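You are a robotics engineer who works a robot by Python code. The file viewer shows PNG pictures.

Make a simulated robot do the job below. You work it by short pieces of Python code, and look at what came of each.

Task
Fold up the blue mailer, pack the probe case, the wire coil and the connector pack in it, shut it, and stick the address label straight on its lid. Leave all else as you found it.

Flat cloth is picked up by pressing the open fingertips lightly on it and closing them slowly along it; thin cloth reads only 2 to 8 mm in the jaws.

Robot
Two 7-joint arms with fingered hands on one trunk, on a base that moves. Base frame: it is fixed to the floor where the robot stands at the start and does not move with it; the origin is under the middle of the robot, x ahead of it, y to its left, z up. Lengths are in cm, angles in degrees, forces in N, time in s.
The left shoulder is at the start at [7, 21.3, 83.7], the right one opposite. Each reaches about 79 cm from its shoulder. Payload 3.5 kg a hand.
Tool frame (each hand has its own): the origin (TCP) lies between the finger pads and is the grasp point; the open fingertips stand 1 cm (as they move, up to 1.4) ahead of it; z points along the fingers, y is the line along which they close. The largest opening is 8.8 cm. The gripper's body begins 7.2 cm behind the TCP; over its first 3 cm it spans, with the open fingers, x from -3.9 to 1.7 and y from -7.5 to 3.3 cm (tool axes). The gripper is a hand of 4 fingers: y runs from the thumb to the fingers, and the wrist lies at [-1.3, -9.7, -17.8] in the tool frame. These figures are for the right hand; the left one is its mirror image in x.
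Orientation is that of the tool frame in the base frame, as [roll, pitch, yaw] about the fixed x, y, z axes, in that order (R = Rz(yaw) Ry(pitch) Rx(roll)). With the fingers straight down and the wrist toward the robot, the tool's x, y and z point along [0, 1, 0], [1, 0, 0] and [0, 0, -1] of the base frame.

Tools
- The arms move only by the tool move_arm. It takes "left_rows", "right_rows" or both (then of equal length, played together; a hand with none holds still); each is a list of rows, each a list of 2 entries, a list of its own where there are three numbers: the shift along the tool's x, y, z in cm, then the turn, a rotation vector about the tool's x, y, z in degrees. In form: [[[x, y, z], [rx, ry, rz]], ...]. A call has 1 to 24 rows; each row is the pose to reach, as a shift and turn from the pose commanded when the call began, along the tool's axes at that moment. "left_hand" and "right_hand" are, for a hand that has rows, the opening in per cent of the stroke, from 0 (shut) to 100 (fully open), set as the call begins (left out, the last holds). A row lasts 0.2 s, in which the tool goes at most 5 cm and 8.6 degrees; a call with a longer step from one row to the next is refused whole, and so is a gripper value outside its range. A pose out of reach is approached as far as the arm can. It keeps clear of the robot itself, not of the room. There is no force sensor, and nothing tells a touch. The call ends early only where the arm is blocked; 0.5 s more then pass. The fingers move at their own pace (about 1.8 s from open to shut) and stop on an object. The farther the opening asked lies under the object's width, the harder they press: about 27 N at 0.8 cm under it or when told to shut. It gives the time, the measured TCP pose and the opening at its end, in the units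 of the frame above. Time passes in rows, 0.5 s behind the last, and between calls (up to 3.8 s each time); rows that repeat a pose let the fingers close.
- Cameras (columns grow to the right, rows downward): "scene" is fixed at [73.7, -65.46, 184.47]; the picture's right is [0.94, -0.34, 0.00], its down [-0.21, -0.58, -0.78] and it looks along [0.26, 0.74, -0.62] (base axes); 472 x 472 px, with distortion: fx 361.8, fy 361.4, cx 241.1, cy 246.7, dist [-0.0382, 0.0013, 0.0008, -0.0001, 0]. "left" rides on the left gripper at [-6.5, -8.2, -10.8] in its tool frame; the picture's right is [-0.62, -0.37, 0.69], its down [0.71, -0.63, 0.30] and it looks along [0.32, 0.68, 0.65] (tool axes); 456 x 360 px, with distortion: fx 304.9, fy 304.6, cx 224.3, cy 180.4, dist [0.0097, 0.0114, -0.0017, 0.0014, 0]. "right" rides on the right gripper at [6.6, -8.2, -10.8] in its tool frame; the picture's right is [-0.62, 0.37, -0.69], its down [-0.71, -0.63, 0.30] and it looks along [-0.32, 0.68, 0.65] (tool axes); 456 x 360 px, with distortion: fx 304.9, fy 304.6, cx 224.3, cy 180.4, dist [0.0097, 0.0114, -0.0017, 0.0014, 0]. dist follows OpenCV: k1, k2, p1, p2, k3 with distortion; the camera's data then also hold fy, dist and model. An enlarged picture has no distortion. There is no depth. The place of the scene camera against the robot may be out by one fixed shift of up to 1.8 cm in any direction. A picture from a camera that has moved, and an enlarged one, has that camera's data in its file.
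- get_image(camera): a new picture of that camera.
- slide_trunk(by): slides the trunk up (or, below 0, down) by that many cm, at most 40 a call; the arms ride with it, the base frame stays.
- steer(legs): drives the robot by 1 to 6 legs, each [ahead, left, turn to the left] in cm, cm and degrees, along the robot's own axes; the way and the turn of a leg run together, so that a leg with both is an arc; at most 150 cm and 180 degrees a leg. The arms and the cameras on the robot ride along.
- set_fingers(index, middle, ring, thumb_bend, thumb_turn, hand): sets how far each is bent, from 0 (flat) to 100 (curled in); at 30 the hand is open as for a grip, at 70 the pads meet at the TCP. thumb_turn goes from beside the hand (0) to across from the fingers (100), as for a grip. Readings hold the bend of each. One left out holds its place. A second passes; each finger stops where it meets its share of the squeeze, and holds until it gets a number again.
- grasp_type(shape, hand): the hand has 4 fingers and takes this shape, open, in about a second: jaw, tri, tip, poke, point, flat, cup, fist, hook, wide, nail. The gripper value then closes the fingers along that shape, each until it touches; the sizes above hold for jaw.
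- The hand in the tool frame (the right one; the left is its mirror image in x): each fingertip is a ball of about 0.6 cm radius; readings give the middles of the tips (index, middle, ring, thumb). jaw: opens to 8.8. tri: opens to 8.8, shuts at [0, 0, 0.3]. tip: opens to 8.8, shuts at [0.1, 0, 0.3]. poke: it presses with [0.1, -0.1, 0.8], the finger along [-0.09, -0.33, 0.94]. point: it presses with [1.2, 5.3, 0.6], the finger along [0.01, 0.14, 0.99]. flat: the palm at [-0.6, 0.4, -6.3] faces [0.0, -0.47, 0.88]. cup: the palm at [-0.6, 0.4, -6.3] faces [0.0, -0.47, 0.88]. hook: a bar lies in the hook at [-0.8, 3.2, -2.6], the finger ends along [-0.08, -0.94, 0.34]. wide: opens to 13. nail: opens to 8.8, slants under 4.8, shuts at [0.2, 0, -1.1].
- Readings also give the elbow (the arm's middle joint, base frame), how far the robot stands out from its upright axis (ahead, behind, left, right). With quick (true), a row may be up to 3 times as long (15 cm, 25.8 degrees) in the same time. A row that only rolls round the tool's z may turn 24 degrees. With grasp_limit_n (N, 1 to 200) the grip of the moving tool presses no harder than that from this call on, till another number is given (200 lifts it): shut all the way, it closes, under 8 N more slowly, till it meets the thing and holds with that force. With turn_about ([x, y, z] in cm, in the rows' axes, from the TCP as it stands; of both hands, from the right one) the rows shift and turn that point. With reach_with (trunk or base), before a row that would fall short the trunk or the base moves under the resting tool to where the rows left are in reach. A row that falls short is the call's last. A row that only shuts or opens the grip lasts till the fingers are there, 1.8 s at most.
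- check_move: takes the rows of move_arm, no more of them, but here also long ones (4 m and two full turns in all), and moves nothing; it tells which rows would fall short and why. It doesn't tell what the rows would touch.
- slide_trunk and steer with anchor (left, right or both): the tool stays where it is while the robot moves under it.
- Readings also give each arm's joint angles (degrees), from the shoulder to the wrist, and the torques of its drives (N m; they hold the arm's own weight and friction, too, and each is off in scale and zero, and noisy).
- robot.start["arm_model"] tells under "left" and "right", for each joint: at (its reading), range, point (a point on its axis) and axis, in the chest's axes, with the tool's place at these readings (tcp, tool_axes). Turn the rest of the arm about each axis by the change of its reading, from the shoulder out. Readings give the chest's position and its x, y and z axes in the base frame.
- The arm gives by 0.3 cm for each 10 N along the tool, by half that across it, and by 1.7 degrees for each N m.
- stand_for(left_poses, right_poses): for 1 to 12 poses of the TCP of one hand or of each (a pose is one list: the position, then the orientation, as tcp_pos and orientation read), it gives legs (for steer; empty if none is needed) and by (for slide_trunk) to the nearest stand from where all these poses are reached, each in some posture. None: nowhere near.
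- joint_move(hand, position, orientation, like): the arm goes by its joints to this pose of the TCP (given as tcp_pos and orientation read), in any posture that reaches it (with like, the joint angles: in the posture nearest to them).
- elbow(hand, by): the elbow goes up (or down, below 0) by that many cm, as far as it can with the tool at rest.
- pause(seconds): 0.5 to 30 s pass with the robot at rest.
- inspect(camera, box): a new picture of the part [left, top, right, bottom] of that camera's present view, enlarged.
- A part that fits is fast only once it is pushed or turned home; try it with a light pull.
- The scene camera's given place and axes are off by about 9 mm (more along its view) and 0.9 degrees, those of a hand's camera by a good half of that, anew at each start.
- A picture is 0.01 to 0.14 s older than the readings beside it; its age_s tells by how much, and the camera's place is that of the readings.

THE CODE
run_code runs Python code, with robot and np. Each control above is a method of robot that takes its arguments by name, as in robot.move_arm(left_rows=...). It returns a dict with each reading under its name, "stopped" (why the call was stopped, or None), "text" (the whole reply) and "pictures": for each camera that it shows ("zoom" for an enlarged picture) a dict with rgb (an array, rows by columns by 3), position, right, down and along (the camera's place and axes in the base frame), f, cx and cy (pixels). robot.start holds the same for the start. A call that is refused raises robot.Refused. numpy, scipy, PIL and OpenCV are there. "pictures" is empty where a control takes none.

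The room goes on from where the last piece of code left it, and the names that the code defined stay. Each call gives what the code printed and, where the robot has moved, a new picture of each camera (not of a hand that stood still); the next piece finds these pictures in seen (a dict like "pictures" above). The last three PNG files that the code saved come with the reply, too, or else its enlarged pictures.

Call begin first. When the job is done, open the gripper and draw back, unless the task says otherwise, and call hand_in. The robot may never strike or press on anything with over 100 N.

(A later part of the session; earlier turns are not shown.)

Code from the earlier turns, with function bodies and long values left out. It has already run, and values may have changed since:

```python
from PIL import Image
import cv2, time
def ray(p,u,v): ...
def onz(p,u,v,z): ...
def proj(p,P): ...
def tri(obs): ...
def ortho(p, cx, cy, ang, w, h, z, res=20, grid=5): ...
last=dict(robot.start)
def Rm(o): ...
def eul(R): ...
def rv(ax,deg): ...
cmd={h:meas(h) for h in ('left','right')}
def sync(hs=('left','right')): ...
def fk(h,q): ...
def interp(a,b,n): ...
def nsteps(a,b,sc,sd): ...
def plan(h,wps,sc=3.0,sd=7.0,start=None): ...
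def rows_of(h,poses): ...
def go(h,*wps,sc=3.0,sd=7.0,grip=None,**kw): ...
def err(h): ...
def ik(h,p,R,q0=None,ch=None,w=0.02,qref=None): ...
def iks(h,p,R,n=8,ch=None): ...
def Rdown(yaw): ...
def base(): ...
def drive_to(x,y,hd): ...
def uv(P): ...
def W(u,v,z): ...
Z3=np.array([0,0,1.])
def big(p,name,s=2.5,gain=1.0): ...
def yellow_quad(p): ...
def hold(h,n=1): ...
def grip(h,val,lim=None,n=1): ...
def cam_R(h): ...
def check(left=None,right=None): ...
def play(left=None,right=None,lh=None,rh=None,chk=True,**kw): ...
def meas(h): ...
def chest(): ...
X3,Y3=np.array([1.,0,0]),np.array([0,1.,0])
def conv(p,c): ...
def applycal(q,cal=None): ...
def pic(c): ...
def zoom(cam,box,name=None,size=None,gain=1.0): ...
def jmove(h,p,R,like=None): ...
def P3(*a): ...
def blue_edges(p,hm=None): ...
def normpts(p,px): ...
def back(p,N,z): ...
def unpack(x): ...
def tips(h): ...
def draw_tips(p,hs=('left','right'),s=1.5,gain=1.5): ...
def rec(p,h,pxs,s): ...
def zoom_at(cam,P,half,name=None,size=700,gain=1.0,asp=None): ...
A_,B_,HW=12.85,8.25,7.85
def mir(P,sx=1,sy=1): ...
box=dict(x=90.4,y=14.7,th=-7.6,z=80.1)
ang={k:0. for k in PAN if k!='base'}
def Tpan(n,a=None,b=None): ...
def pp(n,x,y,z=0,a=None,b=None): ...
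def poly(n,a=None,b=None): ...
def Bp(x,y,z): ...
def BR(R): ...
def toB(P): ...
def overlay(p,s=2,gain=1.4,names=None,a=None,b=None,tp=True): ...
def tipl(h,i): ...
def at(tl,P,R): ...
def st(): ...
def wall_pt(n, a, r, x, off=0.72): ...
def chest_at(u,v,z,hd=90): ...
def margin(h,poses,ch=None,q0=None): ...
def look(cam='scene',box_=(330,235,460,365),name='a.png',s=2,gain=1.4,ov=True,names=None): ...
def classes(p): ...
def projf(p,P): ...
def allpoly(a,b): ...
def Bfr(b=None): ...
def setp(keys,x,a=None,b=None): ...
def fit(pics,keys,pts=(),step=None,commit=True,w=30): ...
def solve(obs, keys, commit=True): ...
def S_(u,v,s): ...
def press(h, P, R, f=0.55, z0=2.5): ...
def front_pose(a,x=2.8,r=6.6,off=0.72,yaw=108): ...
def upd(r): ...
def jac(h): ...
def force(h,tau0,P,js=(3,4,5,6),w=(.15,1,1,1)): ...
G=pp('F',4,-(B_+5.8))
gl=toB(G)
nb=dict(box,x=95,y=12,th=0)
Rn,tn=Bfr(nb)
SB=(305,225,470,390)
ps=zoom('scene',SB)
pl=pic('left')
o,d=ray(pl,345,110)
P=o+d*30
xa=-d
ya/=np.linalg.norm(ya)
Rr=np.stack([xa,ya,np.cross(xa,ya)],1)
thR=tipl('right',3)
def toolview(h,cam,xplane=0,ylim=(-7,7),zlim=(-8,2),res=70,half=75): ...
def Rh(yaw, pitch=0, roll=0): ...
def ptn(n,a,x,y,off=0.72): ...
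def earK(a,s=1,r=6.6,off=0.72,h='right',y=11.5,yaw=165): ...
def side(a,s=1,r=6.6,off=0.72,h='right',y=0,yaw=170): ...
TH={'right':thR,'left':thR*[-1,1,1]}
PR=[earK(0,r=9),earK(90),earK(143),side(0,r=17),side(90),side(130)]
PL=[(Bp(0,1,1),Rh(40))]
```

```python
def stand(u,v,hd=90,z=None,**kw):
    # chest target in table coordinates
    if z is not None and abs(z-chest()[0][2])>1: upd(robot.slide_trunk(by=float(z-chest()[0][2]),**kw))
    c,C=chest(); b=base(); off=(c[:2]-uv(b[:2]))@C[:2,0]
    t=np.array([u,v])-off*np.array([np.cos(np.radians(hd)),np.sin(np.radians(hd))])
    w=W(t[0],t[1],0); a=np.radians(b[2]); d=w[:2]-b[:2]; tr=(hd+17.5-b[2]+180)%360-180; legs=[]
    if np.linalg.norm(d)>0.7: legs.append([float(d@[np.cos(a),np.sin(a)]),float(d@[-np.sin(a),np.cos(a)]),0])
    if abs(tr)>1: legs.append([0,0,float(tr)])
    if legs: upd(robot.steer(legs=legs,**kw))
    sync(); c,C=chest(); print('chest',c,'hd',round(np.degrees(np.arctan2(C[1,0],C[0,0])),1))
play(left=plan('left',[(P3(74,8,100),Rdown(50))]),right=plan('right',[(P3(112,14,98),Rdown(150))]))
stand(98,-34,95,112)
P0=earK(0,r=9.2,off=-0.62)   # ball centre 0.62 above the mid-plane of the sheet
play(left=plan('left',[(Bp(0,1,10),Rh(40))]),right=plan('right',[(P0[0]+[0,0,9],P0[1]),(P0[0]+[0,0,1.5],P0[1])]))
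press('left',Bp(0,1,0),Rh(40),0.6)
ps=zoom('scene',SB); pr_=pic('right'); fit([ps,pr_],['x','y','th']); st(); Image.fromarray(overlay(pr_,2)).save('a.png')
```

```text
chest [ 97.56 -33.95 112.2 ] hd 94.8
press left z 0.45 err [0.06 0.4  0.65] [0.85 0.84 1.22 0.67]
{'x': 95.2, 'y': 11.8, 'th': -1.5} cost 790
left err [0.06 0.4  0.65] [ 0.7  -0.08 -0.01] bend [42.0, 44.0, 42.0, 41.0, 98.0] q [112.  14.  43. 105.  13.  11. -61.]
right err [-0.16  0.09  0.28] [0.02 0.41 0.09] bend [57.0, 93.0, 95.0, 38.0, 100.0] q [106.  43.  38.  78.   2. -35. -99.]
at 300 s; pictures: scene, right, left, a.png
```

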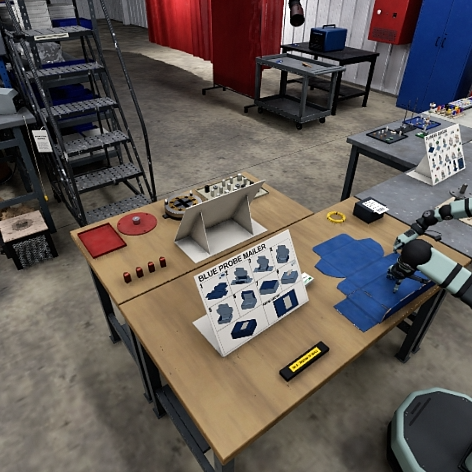

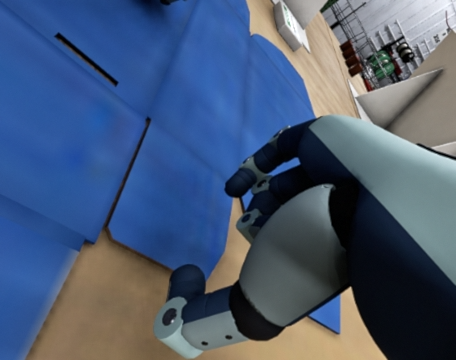

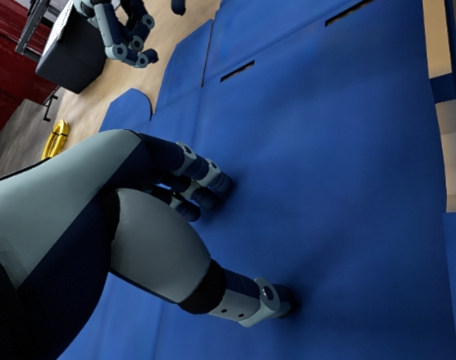

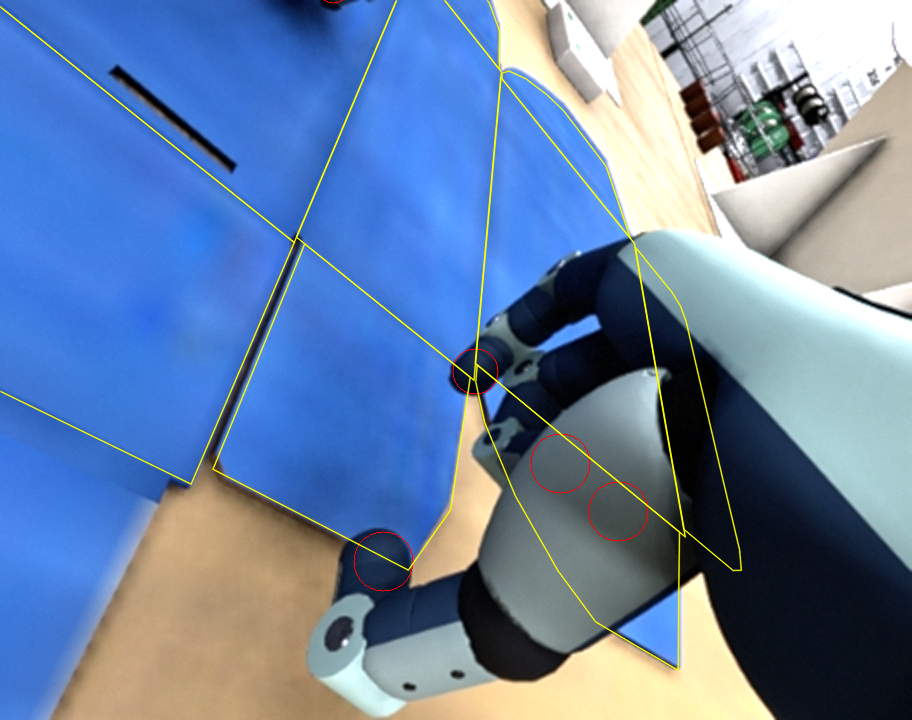

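```python
def tau(h): return np.array(last[h+'_joint torques'])
go('right',(P0[0]+[0,0,.6],P0[1]),sc=.5); t0=tau('right')
for dz in (.3,.1,-.1,-.3,-.5):
    go('right',(P0[0]+[0,0,dz],P0[1]),sc=.5); F,d=force('right',t0,tips('right')[3]); print(dz,F,err('right')[0],toB(tips('right')[3]),last['right_bend'][3])
    if F[2]>3: break
P1=earK(0,r=7.3,off=-0.62)
for f in (.5,.7,.85,1):
    go('right',(P0[0]+(P1[0]-P0[0])*f+[0,0,dz],P0[1]),sc=.4); F,d=force('right',t0,tips('right')[3]); print(f,F,err('right')[0],toB(tips('right')[3]),last['right_bend'][3])
za=zoom('right',[120,220,260,330])
go('right',(P1[0]+[-.1,0,1.0],P0[1]),sc=.3)
zb=zoom('right',[120,220,260,330]); Image.fromarray(np.hstack([overlay(za,1.6),overlay(zb,1.6)])).save('a.png')
```

```text
0.3 [-0.49  0.5  -1.98] [0.06 0.21 0.02] [21.8  11.65  0.92] 38.0
0.1 [-0.39 -0.08 -0.82] [ 0.11  0.3  -0.09] [21.85 11.74  0.61] 38.0
-0.1 [-0.23 -0.2   0.14] [ 0.02  0.11 -0.  ] [21.76 11.56  0.5 ] 38.0
-0.3 [-0.75 -0.74  2.  ] [0.14 0.27 0.22] [21.88 11.55  0.6 ] 38.0
-0.5 [-0.27 -2.75  7.33] [0.12 0.39 0.32] [21.82 11.7   0.6 ] 38.0
0.5 [ 2.01 -0.24  7.07] [0.31 0.56 0.41] [21.21 11.98  0.55] 38.0
0.7 [4.89 1.03 8.5 ] [0.28 0.3  0.32] [20.82 11.75  0.46] 38.0
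0.85 [6.64 2.17 7.05] [0.48 0.49 0.43] [20.8  11.96  0.56] 38.0
1 [7.83 1.34 6.96] [0.65 0.43 0.46] [20.75 11.81  0.59] 38.0
at 310 s; pictures: scene, right, a.png
```

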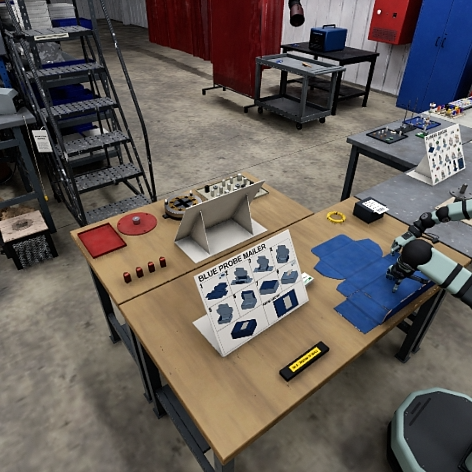

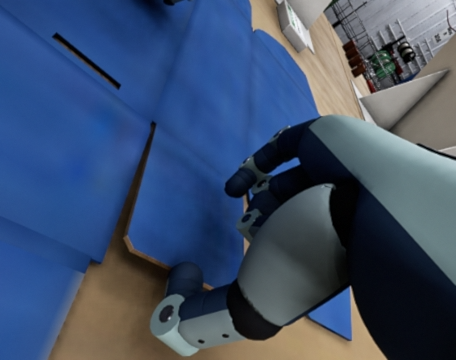

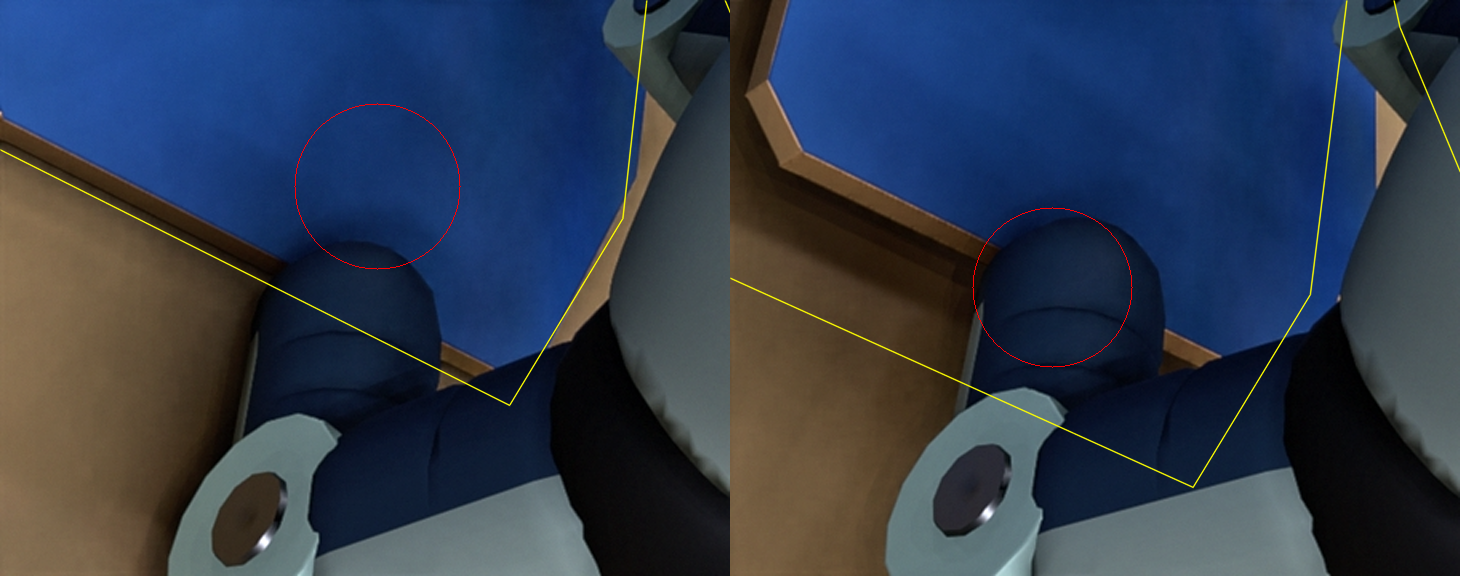

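```python
def edge_pose(h,n,a,xy,hinge_pt,R,pre=0.5):
    aa=dict(ang); aa[n]=a; E=pp(n,*xy,0,aa); Hh=pp(n,*hinge_pt,0,aa); rad=(E-Hh)/np.linalg.norm(E-Hh)
    out=-R[:,1].copy(); out[2]=0; out/=np.linalg.norm(out)
    return at(TH[h],E+0.55*out+[0,0,.5]-pre*rad,R)
Rr=P0[1]
go('right',*[edge_pose('right','eKR',a,(20.2,11.6),(12.6,11.6),Rr,0.7) for a in (12,18,24,30,36)],sc=.6)
za=pic('right')
go('right',(cmd['right'][0]+[3,0,0.3],None),sc=1); zb=pic('right')
ang['eKR']=20; fit([zb,zoom('scene',SB)],['x','y','th','eKR'])
Image.fromarray(np.hstack([draw_tips(za,(),1.6),overlay(zb,1.6)])).save('a.png')
```

```text
{'x': 94.7, 'y': 11.6, 'th': -0.2, 'eKR': -1.5} cost 803
at 314 s; pictures: scene, right, a.png
```

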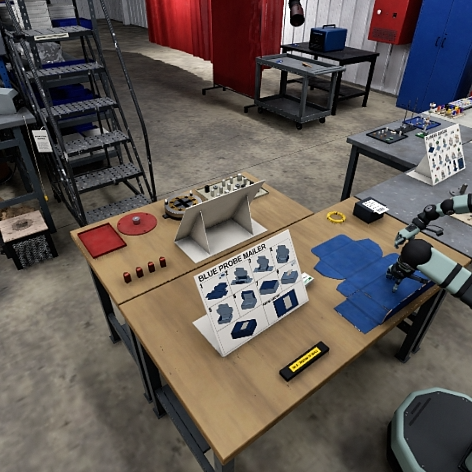

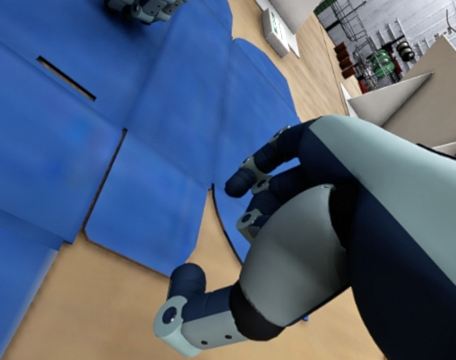

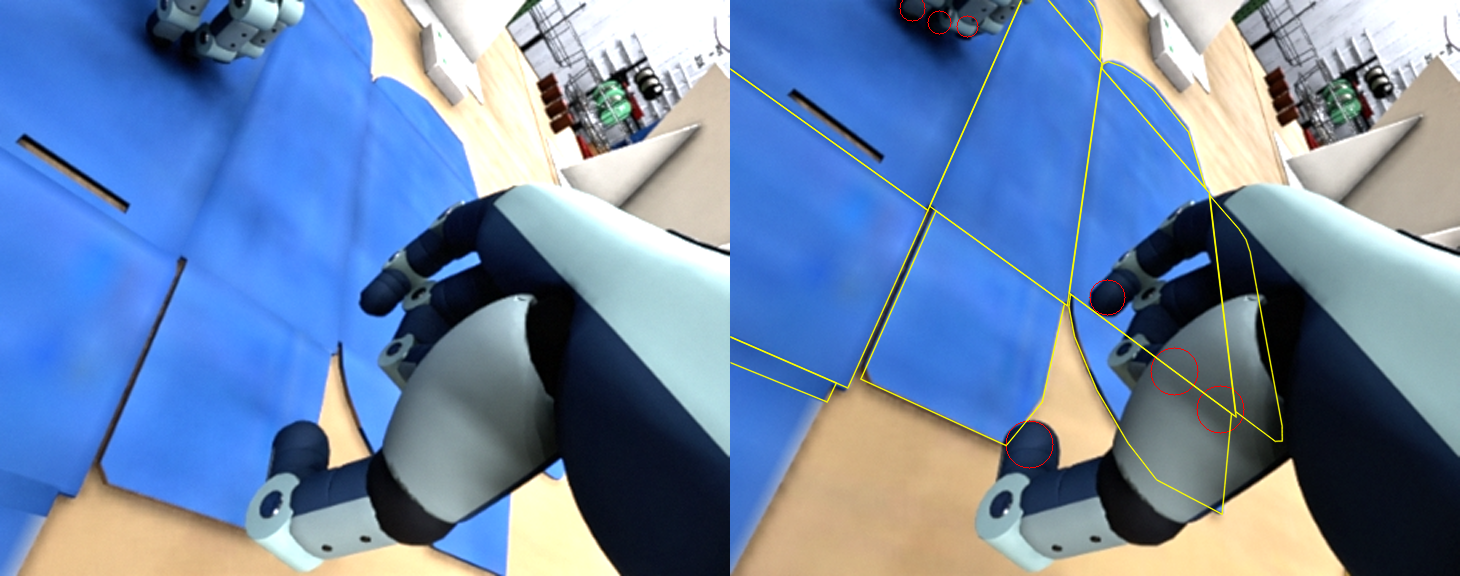

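```python
ang['eKR']=0
go('left',(cmd['left'][0]+[0,0,2],None),sc=1.5)
Rl=Rh(35); go('left',(Bp(0,10.5,3),Rl)); press('left',Bp(0,10.5,0),Rl,0.85)
fit([pic('right'),zoom('scene',SB)],['x','y','th'])
def scoop(h,n,xy,hp,R,amax=45,pre=(0.9,1.3),zc=0.28):
    E=pp(n,*xy,0); out=-R[:,1].copy(); out[2]=0; out/=np.linalg.norm(out); rad=E-pp(n,*hp,0); rad/=np.linalg.norm(rad)
    S0=E+1.5*rad; S0[2]=box['z']+zc
    go(h,at(TH[h],S0+[0,0,2.0],R),sc=2.5); go(h,at(TH[h],S0+[0,0,.8],R),sc=.8); t0=tau(h)
    S1=E+0.55*out-pre[0]*0.6*rad; S1[2]=S0[2]
    al=np.arange(3,amax+.1,3.)
    path=plan(h,[at(TH[h],S0,R),at(TH[h],S1,R)],.4)+[edge_pose(h,n,a,xy,hp,R,np.interp(a,[0,amax],pre)) for a in al]
    play(**{h:path}); print('F',force(h,t0,tips(h)[3])[0],err(h)[0])
scoop('right','eKR',(20.2,11.5),(12.6,11.5),Rh(170,8),45)
za=pic('right'); ang['eKR']=45; Image.fromarray(overlay(za,2)).save('a.png')
```

```text
press left z 0.2 err [0.24 0.44 0.92] [0.79 0.86 1.25 0.91]
{'x': 94.7, 'y': 11.6, 'th': -0.3} cost 761
F [-0.99  0.37 -2.18] [-0.1   0.04 -0.07]
at 327 s; pictures: scene, right, left, a.png
```

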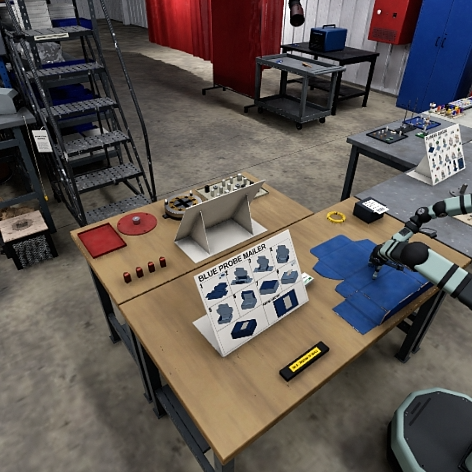

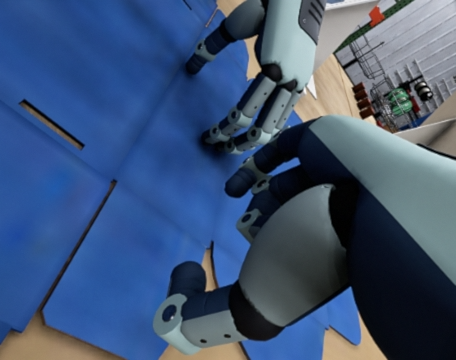

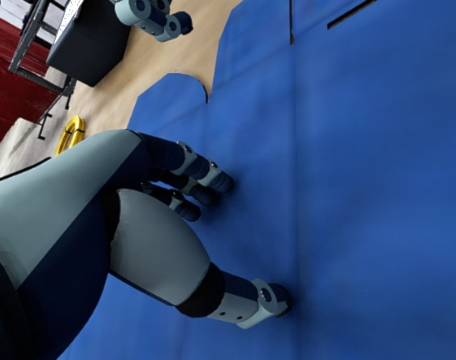

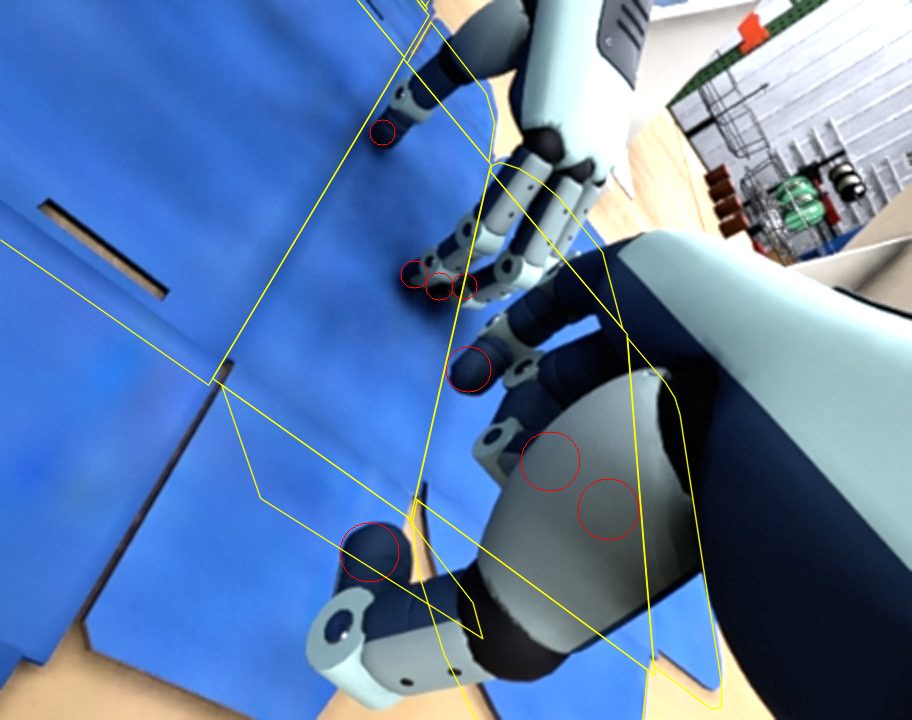

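```python
ang['eKR']=0
play(left=plan('left',[(cmd['left'][0]+[0,0,6],None),(P3(78,16,94),Rdown(20))]),right=plan('right',[(cmd['right'][0]+[3,0,4],None),(P3(113,18,94),Rdown(160))]))
upd(robot.grasp_type(shape='nail',hand='left')); play(left=hold('left'),lh=50); upd(robot.pause(seconds=.5)); print(last['left_fingertips'],last['right_fingertips'])
TH={'right':P3(0,-2.78,-1.17),'left':P3(0,-2.78,-1.17)}
stand(94,-33,90,110)
fit([pic('right'),pic('left'),zoom('scene',SB)],['x','y','th'])
RR={'right':Rh(172,8),'left':Rh(8,8)}; SG={'right':1,'left':-1}
def both(f,sc=3,sd=7,**kw):
    P={h:plan(h,f(h),sc,sd) for h in ('left','right')}; return play(**P,**kw)
both(lambda h:[at(TH[h],Bp(SG[h]*21.9,11.5,8),RR[h]),at(TH[h],Bp(SG[h]*21.9,11.5,1.2),RR[h])],sc=2); upd(robot.pause(seconds=.5))
pl,pr_=pic('left'),pic('right'); fit([pl,pr_],['x','y','th']); st()
Image.fromarray(np.hstack([overlay(pl,1.7),overlay(pr_,1.7)])).save('a.png')
```

```text
[[-0.13, 2.81, -1.12], [0.78, -0.34, -3.97], [2.15, -0.62, -4.64], [0.02, -2.85, -1.05]] [[0.1, 2.85, -1.05], [-0.82, -0.33, -4.06], [-2.1, -0.6, -4.63], [0.15, -2.8, -1.14]]
chest [ 94.06 -32.74 110.06] hd 90.0
{'x': 93.9, 'y': 11.6, 'th': -0.2} cost 2737
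{'x': 93.8, 'y': 11.6, 'th': -0.5} cost 5562
left err [0.02 0.1  0.12] [-0.06 -0.31 -0.34] bend [57.0, 93.0, 95.0, 38.0, 100.0] q [105.  34.  33.  68.  -6. -48. -99.]
right err [0.05 0.08 0.05] [-0.18  0.13  0.06] bend [57.0, 93.0, 95.0, 38.0, 100.0] q [ 104.   36.   39.   70.    2.  -47. -104.]
at 339 s; pictures: scene, right, left, a.png
```

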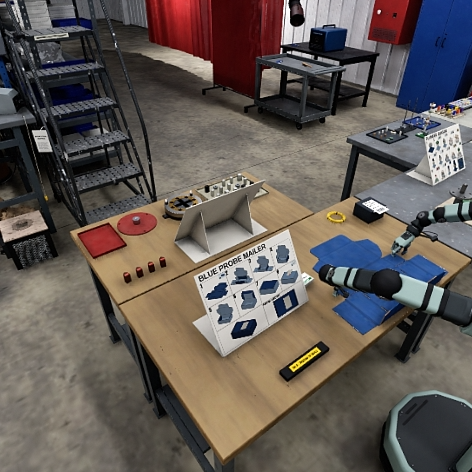

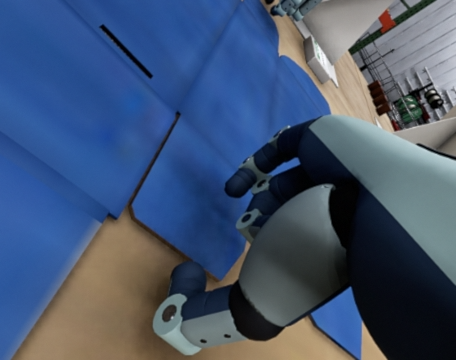

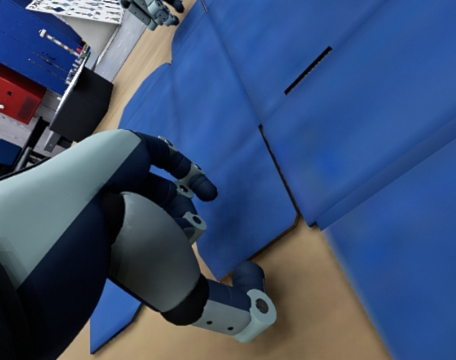

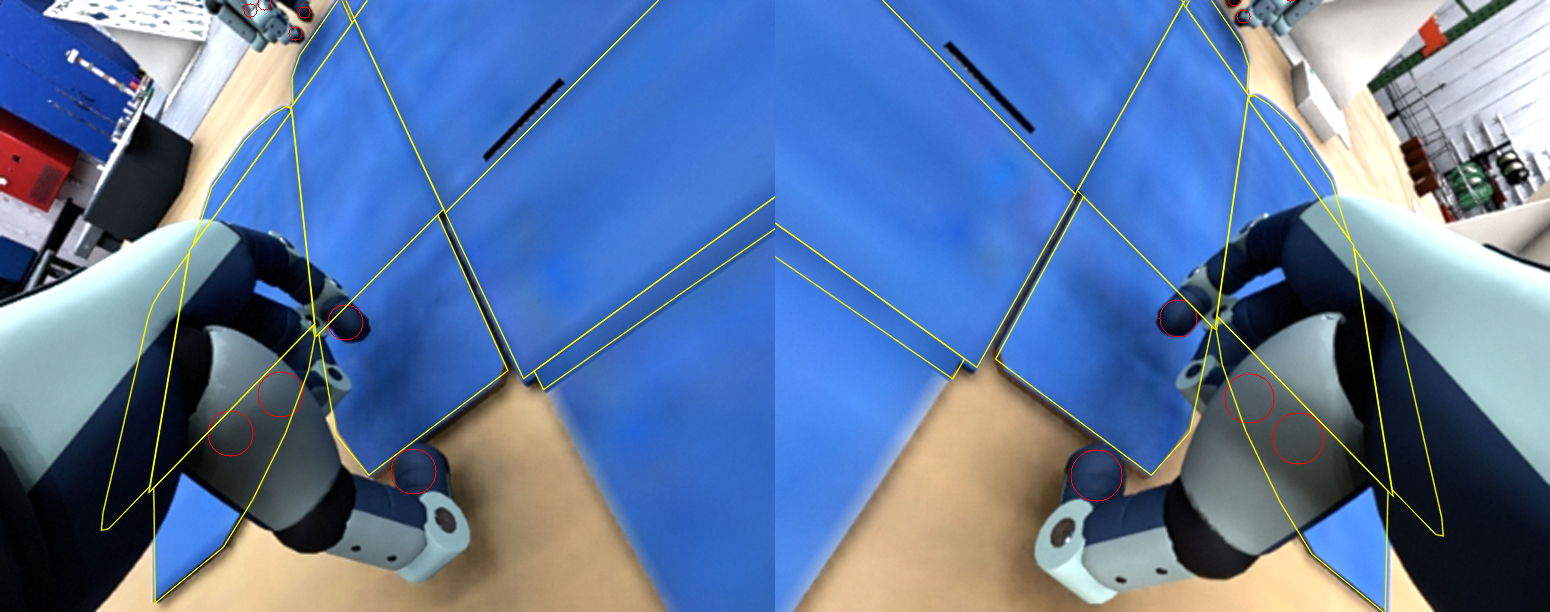

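```python
T0={h:tau(h) for h in SG}
def fr(tag=''): print(tag,*[(h[0],np.round(force(h,T0[h],tips(h)[3])[0],1),np.round(toB(tips(h)[3]),2)) for h in ('left','right')])
both(lambda h:[at(TH[h],Bp(SG[h]*21.7,11.5,0.32),RR[h])],sc=.4); fr('down')
both(lambda h:[at(TH[h],Bp(SG[h]*20.15,11.5,0.32),RR[h])],sc=.4); fr('in')
EN={'right':'eKR','left':'eKL'}
def epose(h,a,pre=.7): return edge_pose(h,EN[h],a,(SG[h]*20.2,11.5),(SG[h]*12.6,11.5),RR[h],pre)
both(lambda h:[epose(h,a) for a in (1,3,6)],sc=.5); fr(6)
both(lambda h:[epose(h,a) for a in (9,12,15)],sc=.5); fr(15)
ang['eKR']=ang['eKL']=15
Image.fromarray(np.hstack([overlay(pic('left'),1.7),overlay(pic('right'),1.7)])).save('a.png')
```

```text
down ('l', array([ 1.1, -0.6,  1.6]), array([-21.6 ,  11.51,   0.61])) ('r', array([-1. , -0.5,  3.4]), array([21.7 , 11.35,  0.58]))
in ('l', array([-8.7, -0.2,  5.2]), array([-20.79,  11.94,   0.63])) ('r', array([9.4, 1.9, 5.4]), array([21.08, 11.3 ,  0.62]))
6 ('l', array([-17.9,  -0.2,  -2.1]), array([-20.96,  11.64,   0.79])) ('r', array([17.5, -0.8,  4.2]), array([20.87, 11.2 ,  1.15]))
15 ('l', array([-24.4,   0.2,  -1.1]), array([-20.76,  11.46,   2.18])) ('r', array([22.6, -0.8,  4.3]), array([20.67, 11.31,  2.15]))
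at 344 s; pictures: scene, right, left, a.png
```

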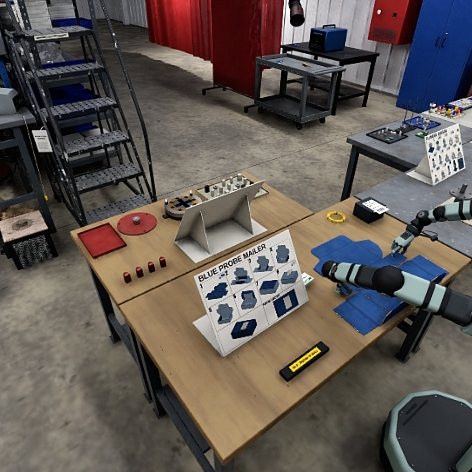

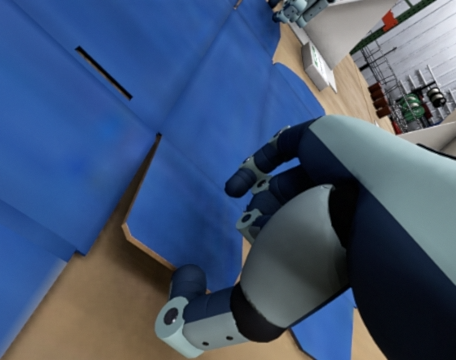

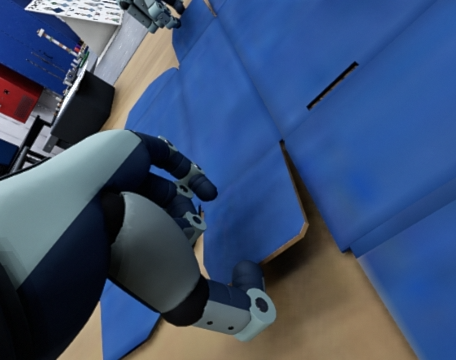

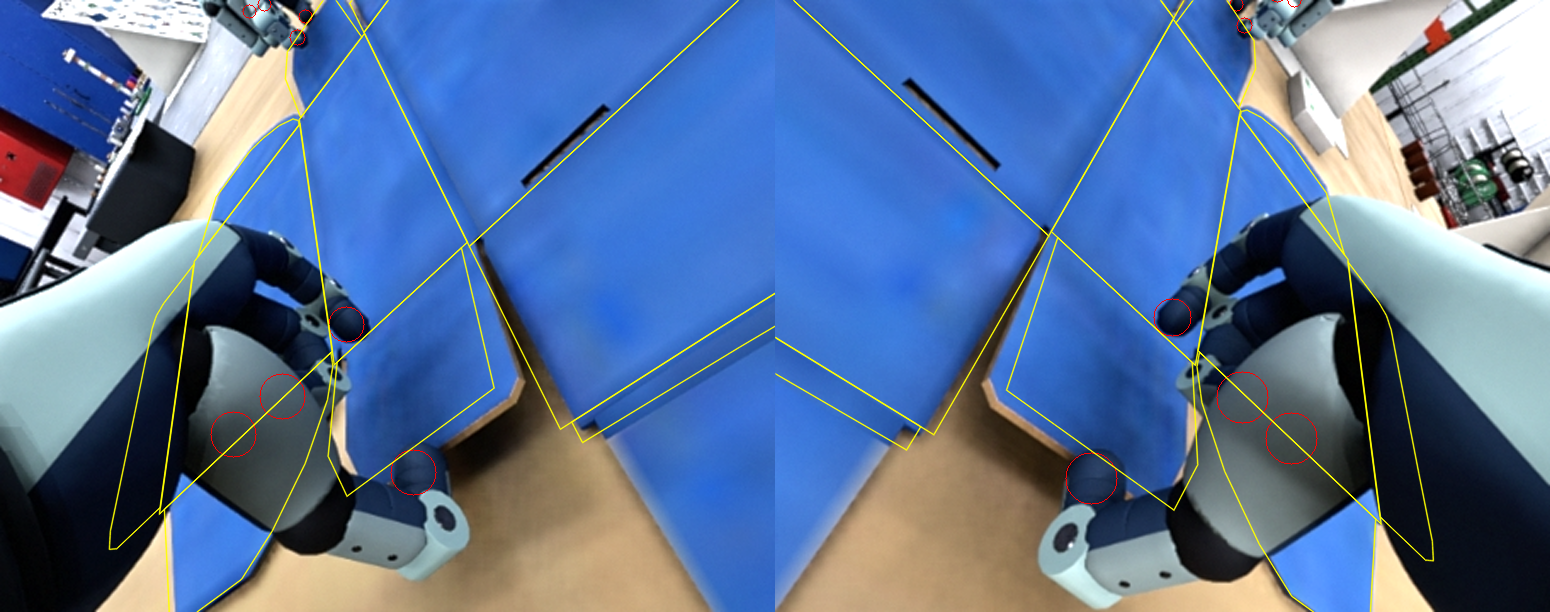

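```python
both(lambda h:[epose(h,a,.2) for a in (18,21,24)],sc=.5); fr(24)
both(lambda h:[epose(h,a,.2) for a in (28,32,36,40)],sc=.6); fr(40)
both(lambda h:[epose(h,a,.25) for a in (44,48,52,56)],sc=.6); fr(56)
ims=[pic('left')['rgb'],pic('right')['rgb']]
both(lambda h:[(cmd[h][0]+[0,0,1],None),(cmd[h][0]+[SG[h]*5,0,1],None)],sc=1)
ang['eKR']=ang['eKL']=30
pl,pr_=pic('left'),pic('right')
Image.fromarray(np.hstack(ims)).save('b.png'); Image.fromarray(np.hstack([overlay(pl,1.7),overlay(pr_,1.7)])).save('a.png')
```

```text
24 ('l', array([-12.1,  -1.8,   2.3]), array([-20.23,  11.34,   3.69])) ('r', array([11.6, -2.3,  5.5]), array([20.48, 11.16,  3.82]))
40 ('l', array([-6.3,  0.3,  0.8]), array([-19.32,  11.71,   5.52])) ('r', array([ 5.4, -0.4,  3.2]), array([19.1 , 11.42,  5.48]))
56 ('l', array([-4.1,  1.4,  4.4]), array([-17.49,  11.62,   7.08])) ('r', array([ 6.5, -0.4,  9. ]), array([17.44, 11.44,  7.11]))
at 350 s; pictures: scene, right, left, b.png, a.png
```

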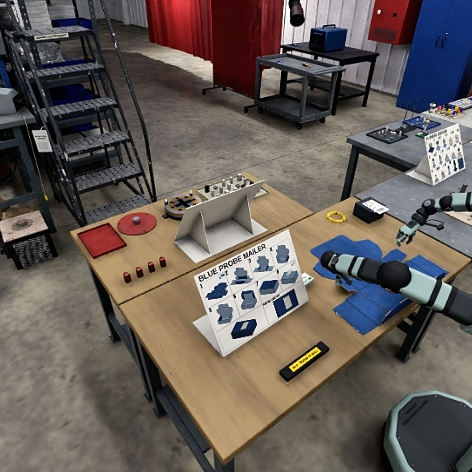

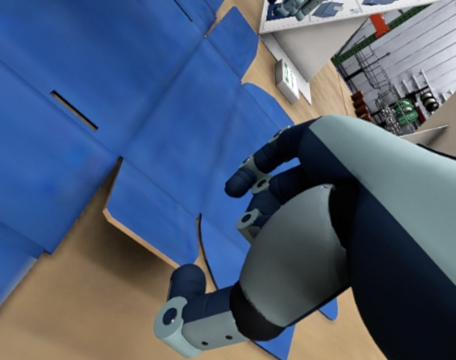

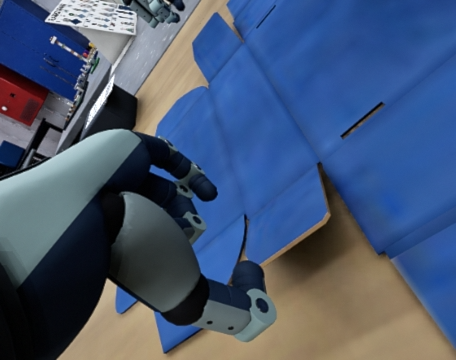

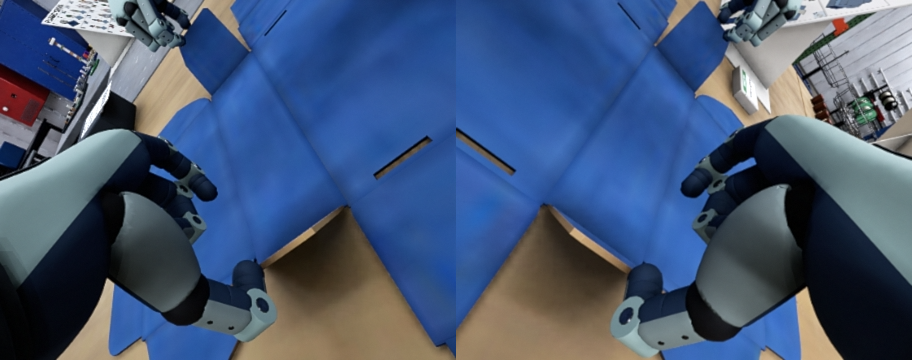

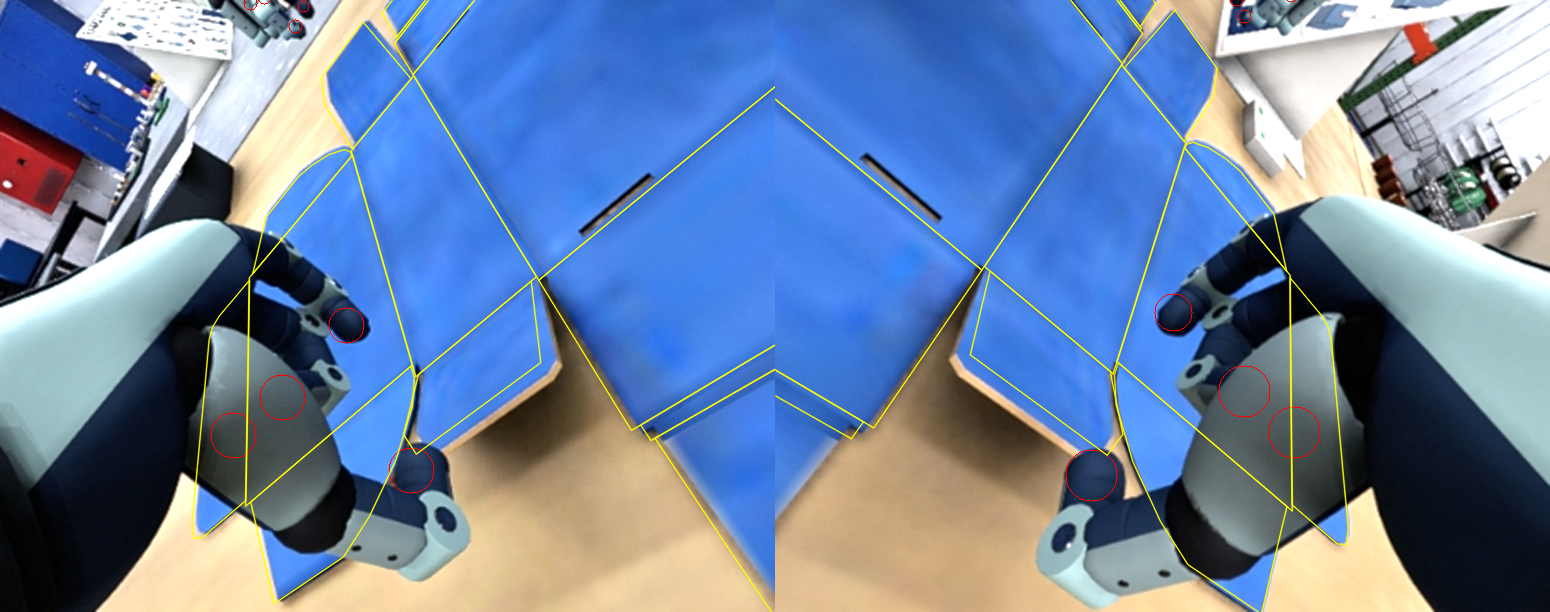

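```python
for h in SG: upd(robot.set_fingers(hand=h,index=93))
print(last['left_fingertips'],last['right_fingertips']); ang['eKR']=ang['eKL']=27
fit([pic('left'),pic('right')],['x','y','th'])
def fpose(h,n,hx,a,y,r=6.6,off=.72,yaw=172,pt=([0,60,100,145],[8,8,3,0])):
    s=SG[h]; return at(TH[h],ptn(n,a,s*(hx+r),y,off),Rh(yaw if s>0 else 180-yaw,np.interp(a,*pt)))
both(lambda h:[fpose(h,EN[h],12.6,20,11.6,r=9.5,off=1.0),fpose(h,EN[h],12.6,22,11.6,off=1.0)],sc=1.5)
both(lambda h:[fpose(h,EN[h],12.6,a,11.6) for a in range(30,121,6)],sc=1); T0={h:tau(h) for h in SG}; fr(120)
for a in (128,135,141,147):
    both(lambda h:[fpose(h,EN[h],12.6,a,11.6)],sc=.6); fr(a)
    if max(force(h,T0[h],tips(h)[3])[0][2] for h in SG)>5: break
ang['eKR']=ang['eKL']=a
Image.fromarray(np.hstack([overlay(pic('left'),1.7),overlay(pic('right'),1.7)])).save('a.png')
```

```text
[[-0.5, -0.3, -2.63], [0.78, -0.34, -3.97], [2.15, -0.62, -4.64], [-0.01, -2.77, -1.14]] [[0.35, -1.1, -3.84], [-0.82, -0.33, -4.06], [-2.1, -0.6, -4.63], [0.05, -2.91, -1.16]]
{'x': 93.7, 'y': 11.4, 'th': -0.3} cost 5925
120 ('l', array([-0., -0., -0.]), array([-9.91, 11.66,  6.17])) ('r', array([-0., -0., -0.]), array([10.16, 11.59,  5.97]))
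128 ('l', array([ 0.4, -0.7, -1. ]), array([-9.29, 11.72,  5.66])) ('r', array([ 0.6, -0.2, -0.3]), array([ 9.3 , 11.49,  5.57]))
135 ('l', array([ 0.6,  0. , -2.2]), array([-8.57, 11.71,  5.29])) ('r', array([ 0.4, -1.1, -0.3]), array([ 8.59, 11.43,  5.06]))
141 ('l', array([-2.9, -1.9,  3.3]), array([-8.24, 11.66,  5.2 ])) ('r', array([ 2.8, -0.2,  4.2]), array([ 8.35, 11.38,  4.89]))
147 ('l', array([-7.7, -4.3, 11.5]), array([-8.44, 11.6 ,  5.18])) ('r', array([ 7.6, -2.5,  9.4]), array([ 8.2 , 11.52,  4.83]))
at 363 s; pictures: scene, right, left, a.png
```

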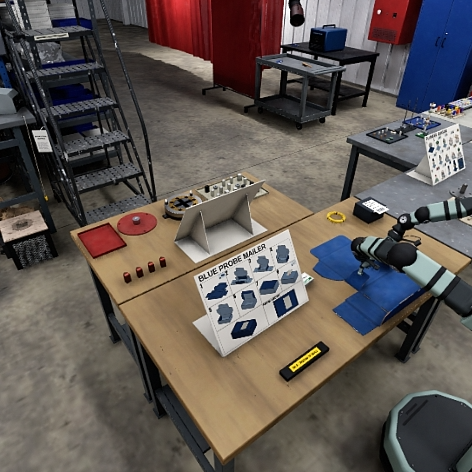

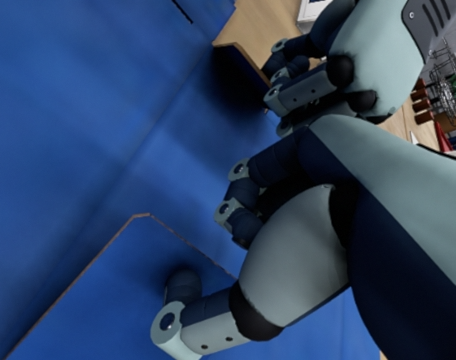

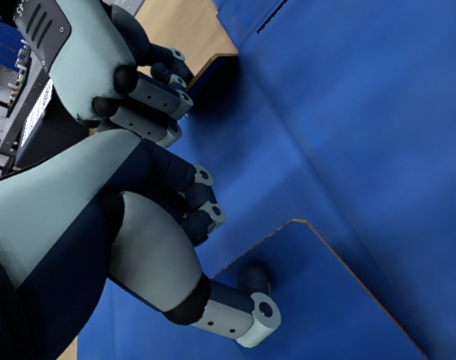

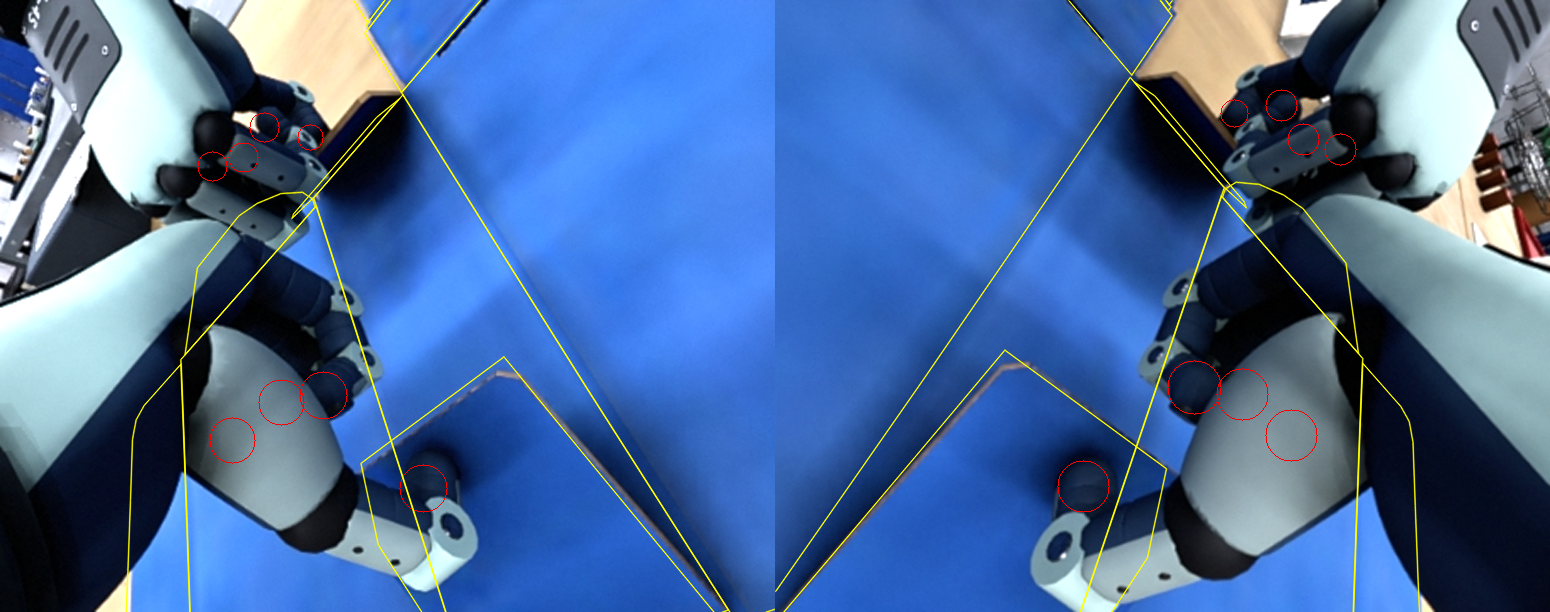

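```python
both(lambda h:[fpose(h,EN[h],12.6,138,11.6)],sc=.6); upd(robot.pause(seconds=12))
both(lambda h:[fpose(h,EN[h],12.6,a,11.6) for a in range(130,59,-7)],sc=1.2)
both(lambda h:[(cmd[h][0]+[SG[h]*1.5,0,5],None),(cmd[h][0]+[SG[h]*6,-2,7],None)],sc=2)
ang['eKR']=ang['eKL']=84
pl,pr_=pic('left'),pic('right'); fit([pl,pr_,zoom('scene',SB)],['x','y','th'])
Image.fromarray(np.hstack([overlay(pl,1.7),overlay(pr_,1.7)])).save('a.png')
```

```text
{'x': 93.7, 'y': 11.4, 'th': -0.5} cost 7936
at 381 s; pictures: scene, right, left, a.png
```

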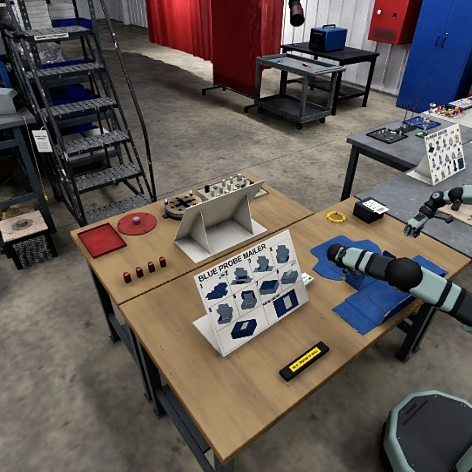

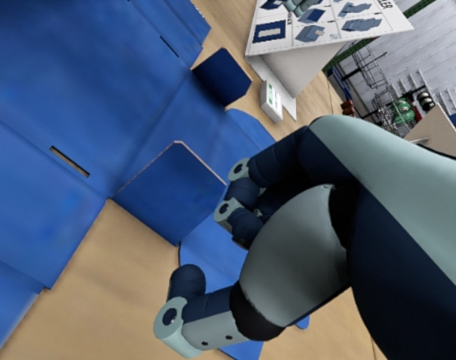

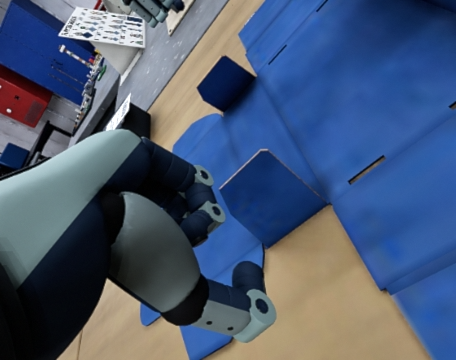

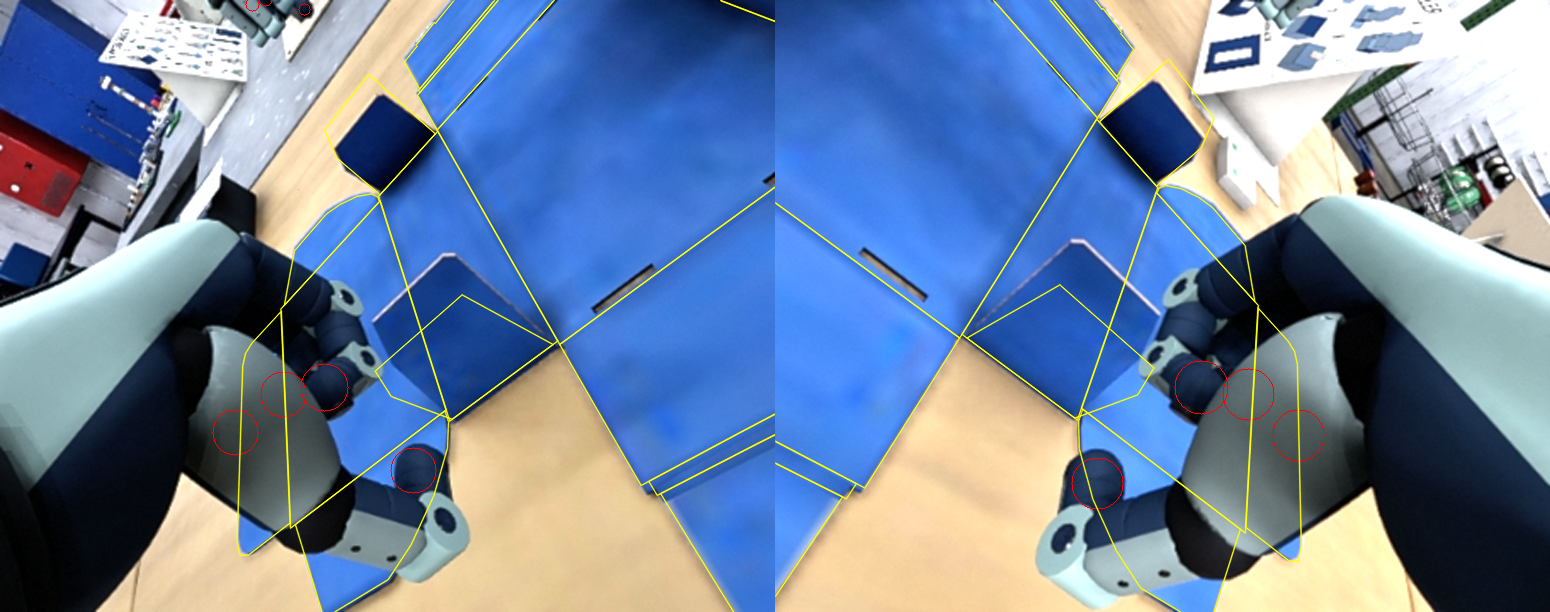

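```python
solve([(pl,'eKL',((-20.2,8.55),(-20.2,14.3)),S_(410,285,1.7)),(pr_,'eKR',((20.2,8.55),(20.2,14.3)),S_(1122-775,277,1.7))],['eKL','eKR'])
upd(robot.pause(seconds=15)); pl2,pr2=pic('left'),pic('right')
Image.fromarray(np.hstack([overlay(pl2,1.5),overlay(pr2,1.5)])).save('a.png')
```

```text
{'eKL': 111.8, 'eKR': 115.6} res [0. 0.]
at 396 s; pictures: scene, a.png
```

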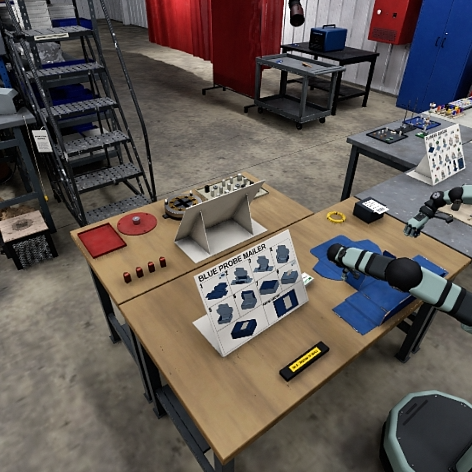

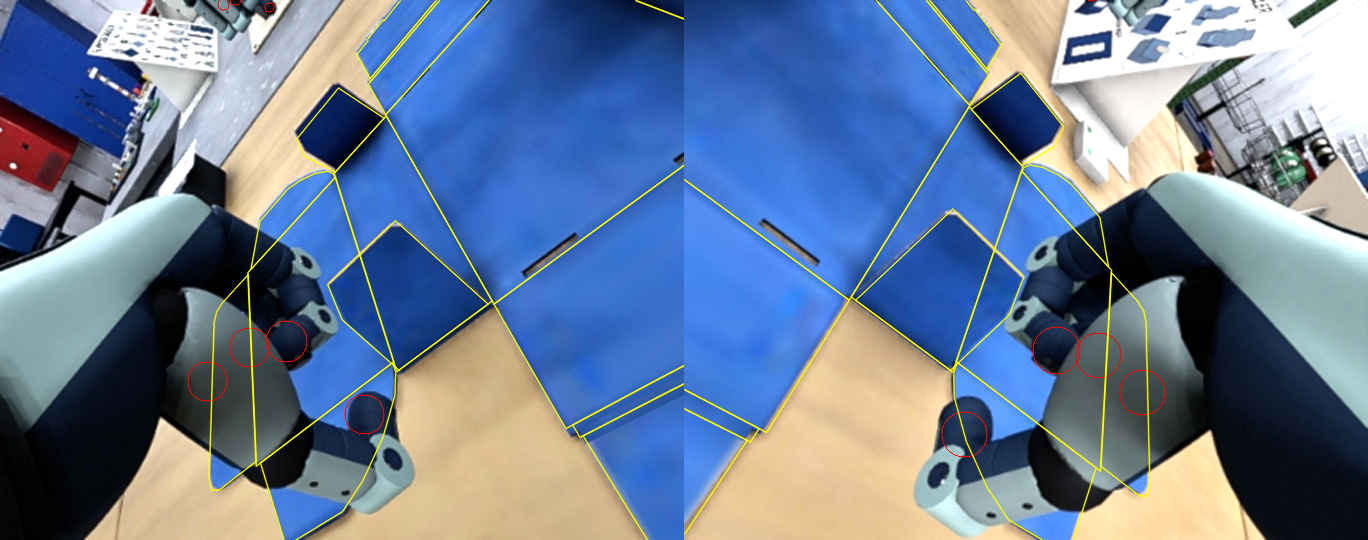

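```python
for h in SG: upd(robot.grasp_type(shape='nail',hand=h))
play(left=hold('left'),right=hold('right'),lh=50,rh=50); upd(robot.pause(seconds=1)); print(last['left_fingertips'],last['right_fingertips'])
IX=P3(0,2.8,-1.1)
def ipose(h,n,hx,a,y,r=6.6,off=.72,yaw=172,pitch=0):
    s=SG[h]; return at(IX,ptn(n,a,s*(hx+r),y,-off),Rh(yaw if s>0 else 180-yaw,pitch))
def up(P,d): return (P[0]+[0,0,d],P[1])
both(lambda h:[up(ipose(h,EN[h],12.6,124,11.6),5),up(ipose(h,EN[h],12.6,124,11.6),0.4)],sc=2)
both(lambda h:[ipose(h,EN[h],12.6,a,11.6) for a in list(range(118,65,-6))+list(range(76,113,8))],sc=1.5)
both(lambda h:[up(cmd[h],5),(cmd[h][0]+[SG[h]*8,-2,7],None)],sc=2.5)
ang['eKR']=ang['eKL']=90
pl,pr_=pic('left'),pic('right'); fit([pl,pr_,zoom('scene',SB)],['x','y','th'])
Image.fromarray(np.hstack([overlay(pl,1.7),overlay(pr_,1.7)])).save('a.png')
```

```text
[[-0.08, 2.81, -1.05], [0.81, -0.33, -3.9], [2.11, -0.57, -4.67], [-0.09, -2.8, -1.1]] [[0.02, 2.79, -1.11], [-0.82, -0.33, -4.06], [-2.1, -0.6, -4.63], [-0.05, -2.8, -1.15]]
{'x': 93.7, 'y': 11.5, 'th': -0.7} cost 3549
at 409 s; pictures: scene, right, left, a.png
```

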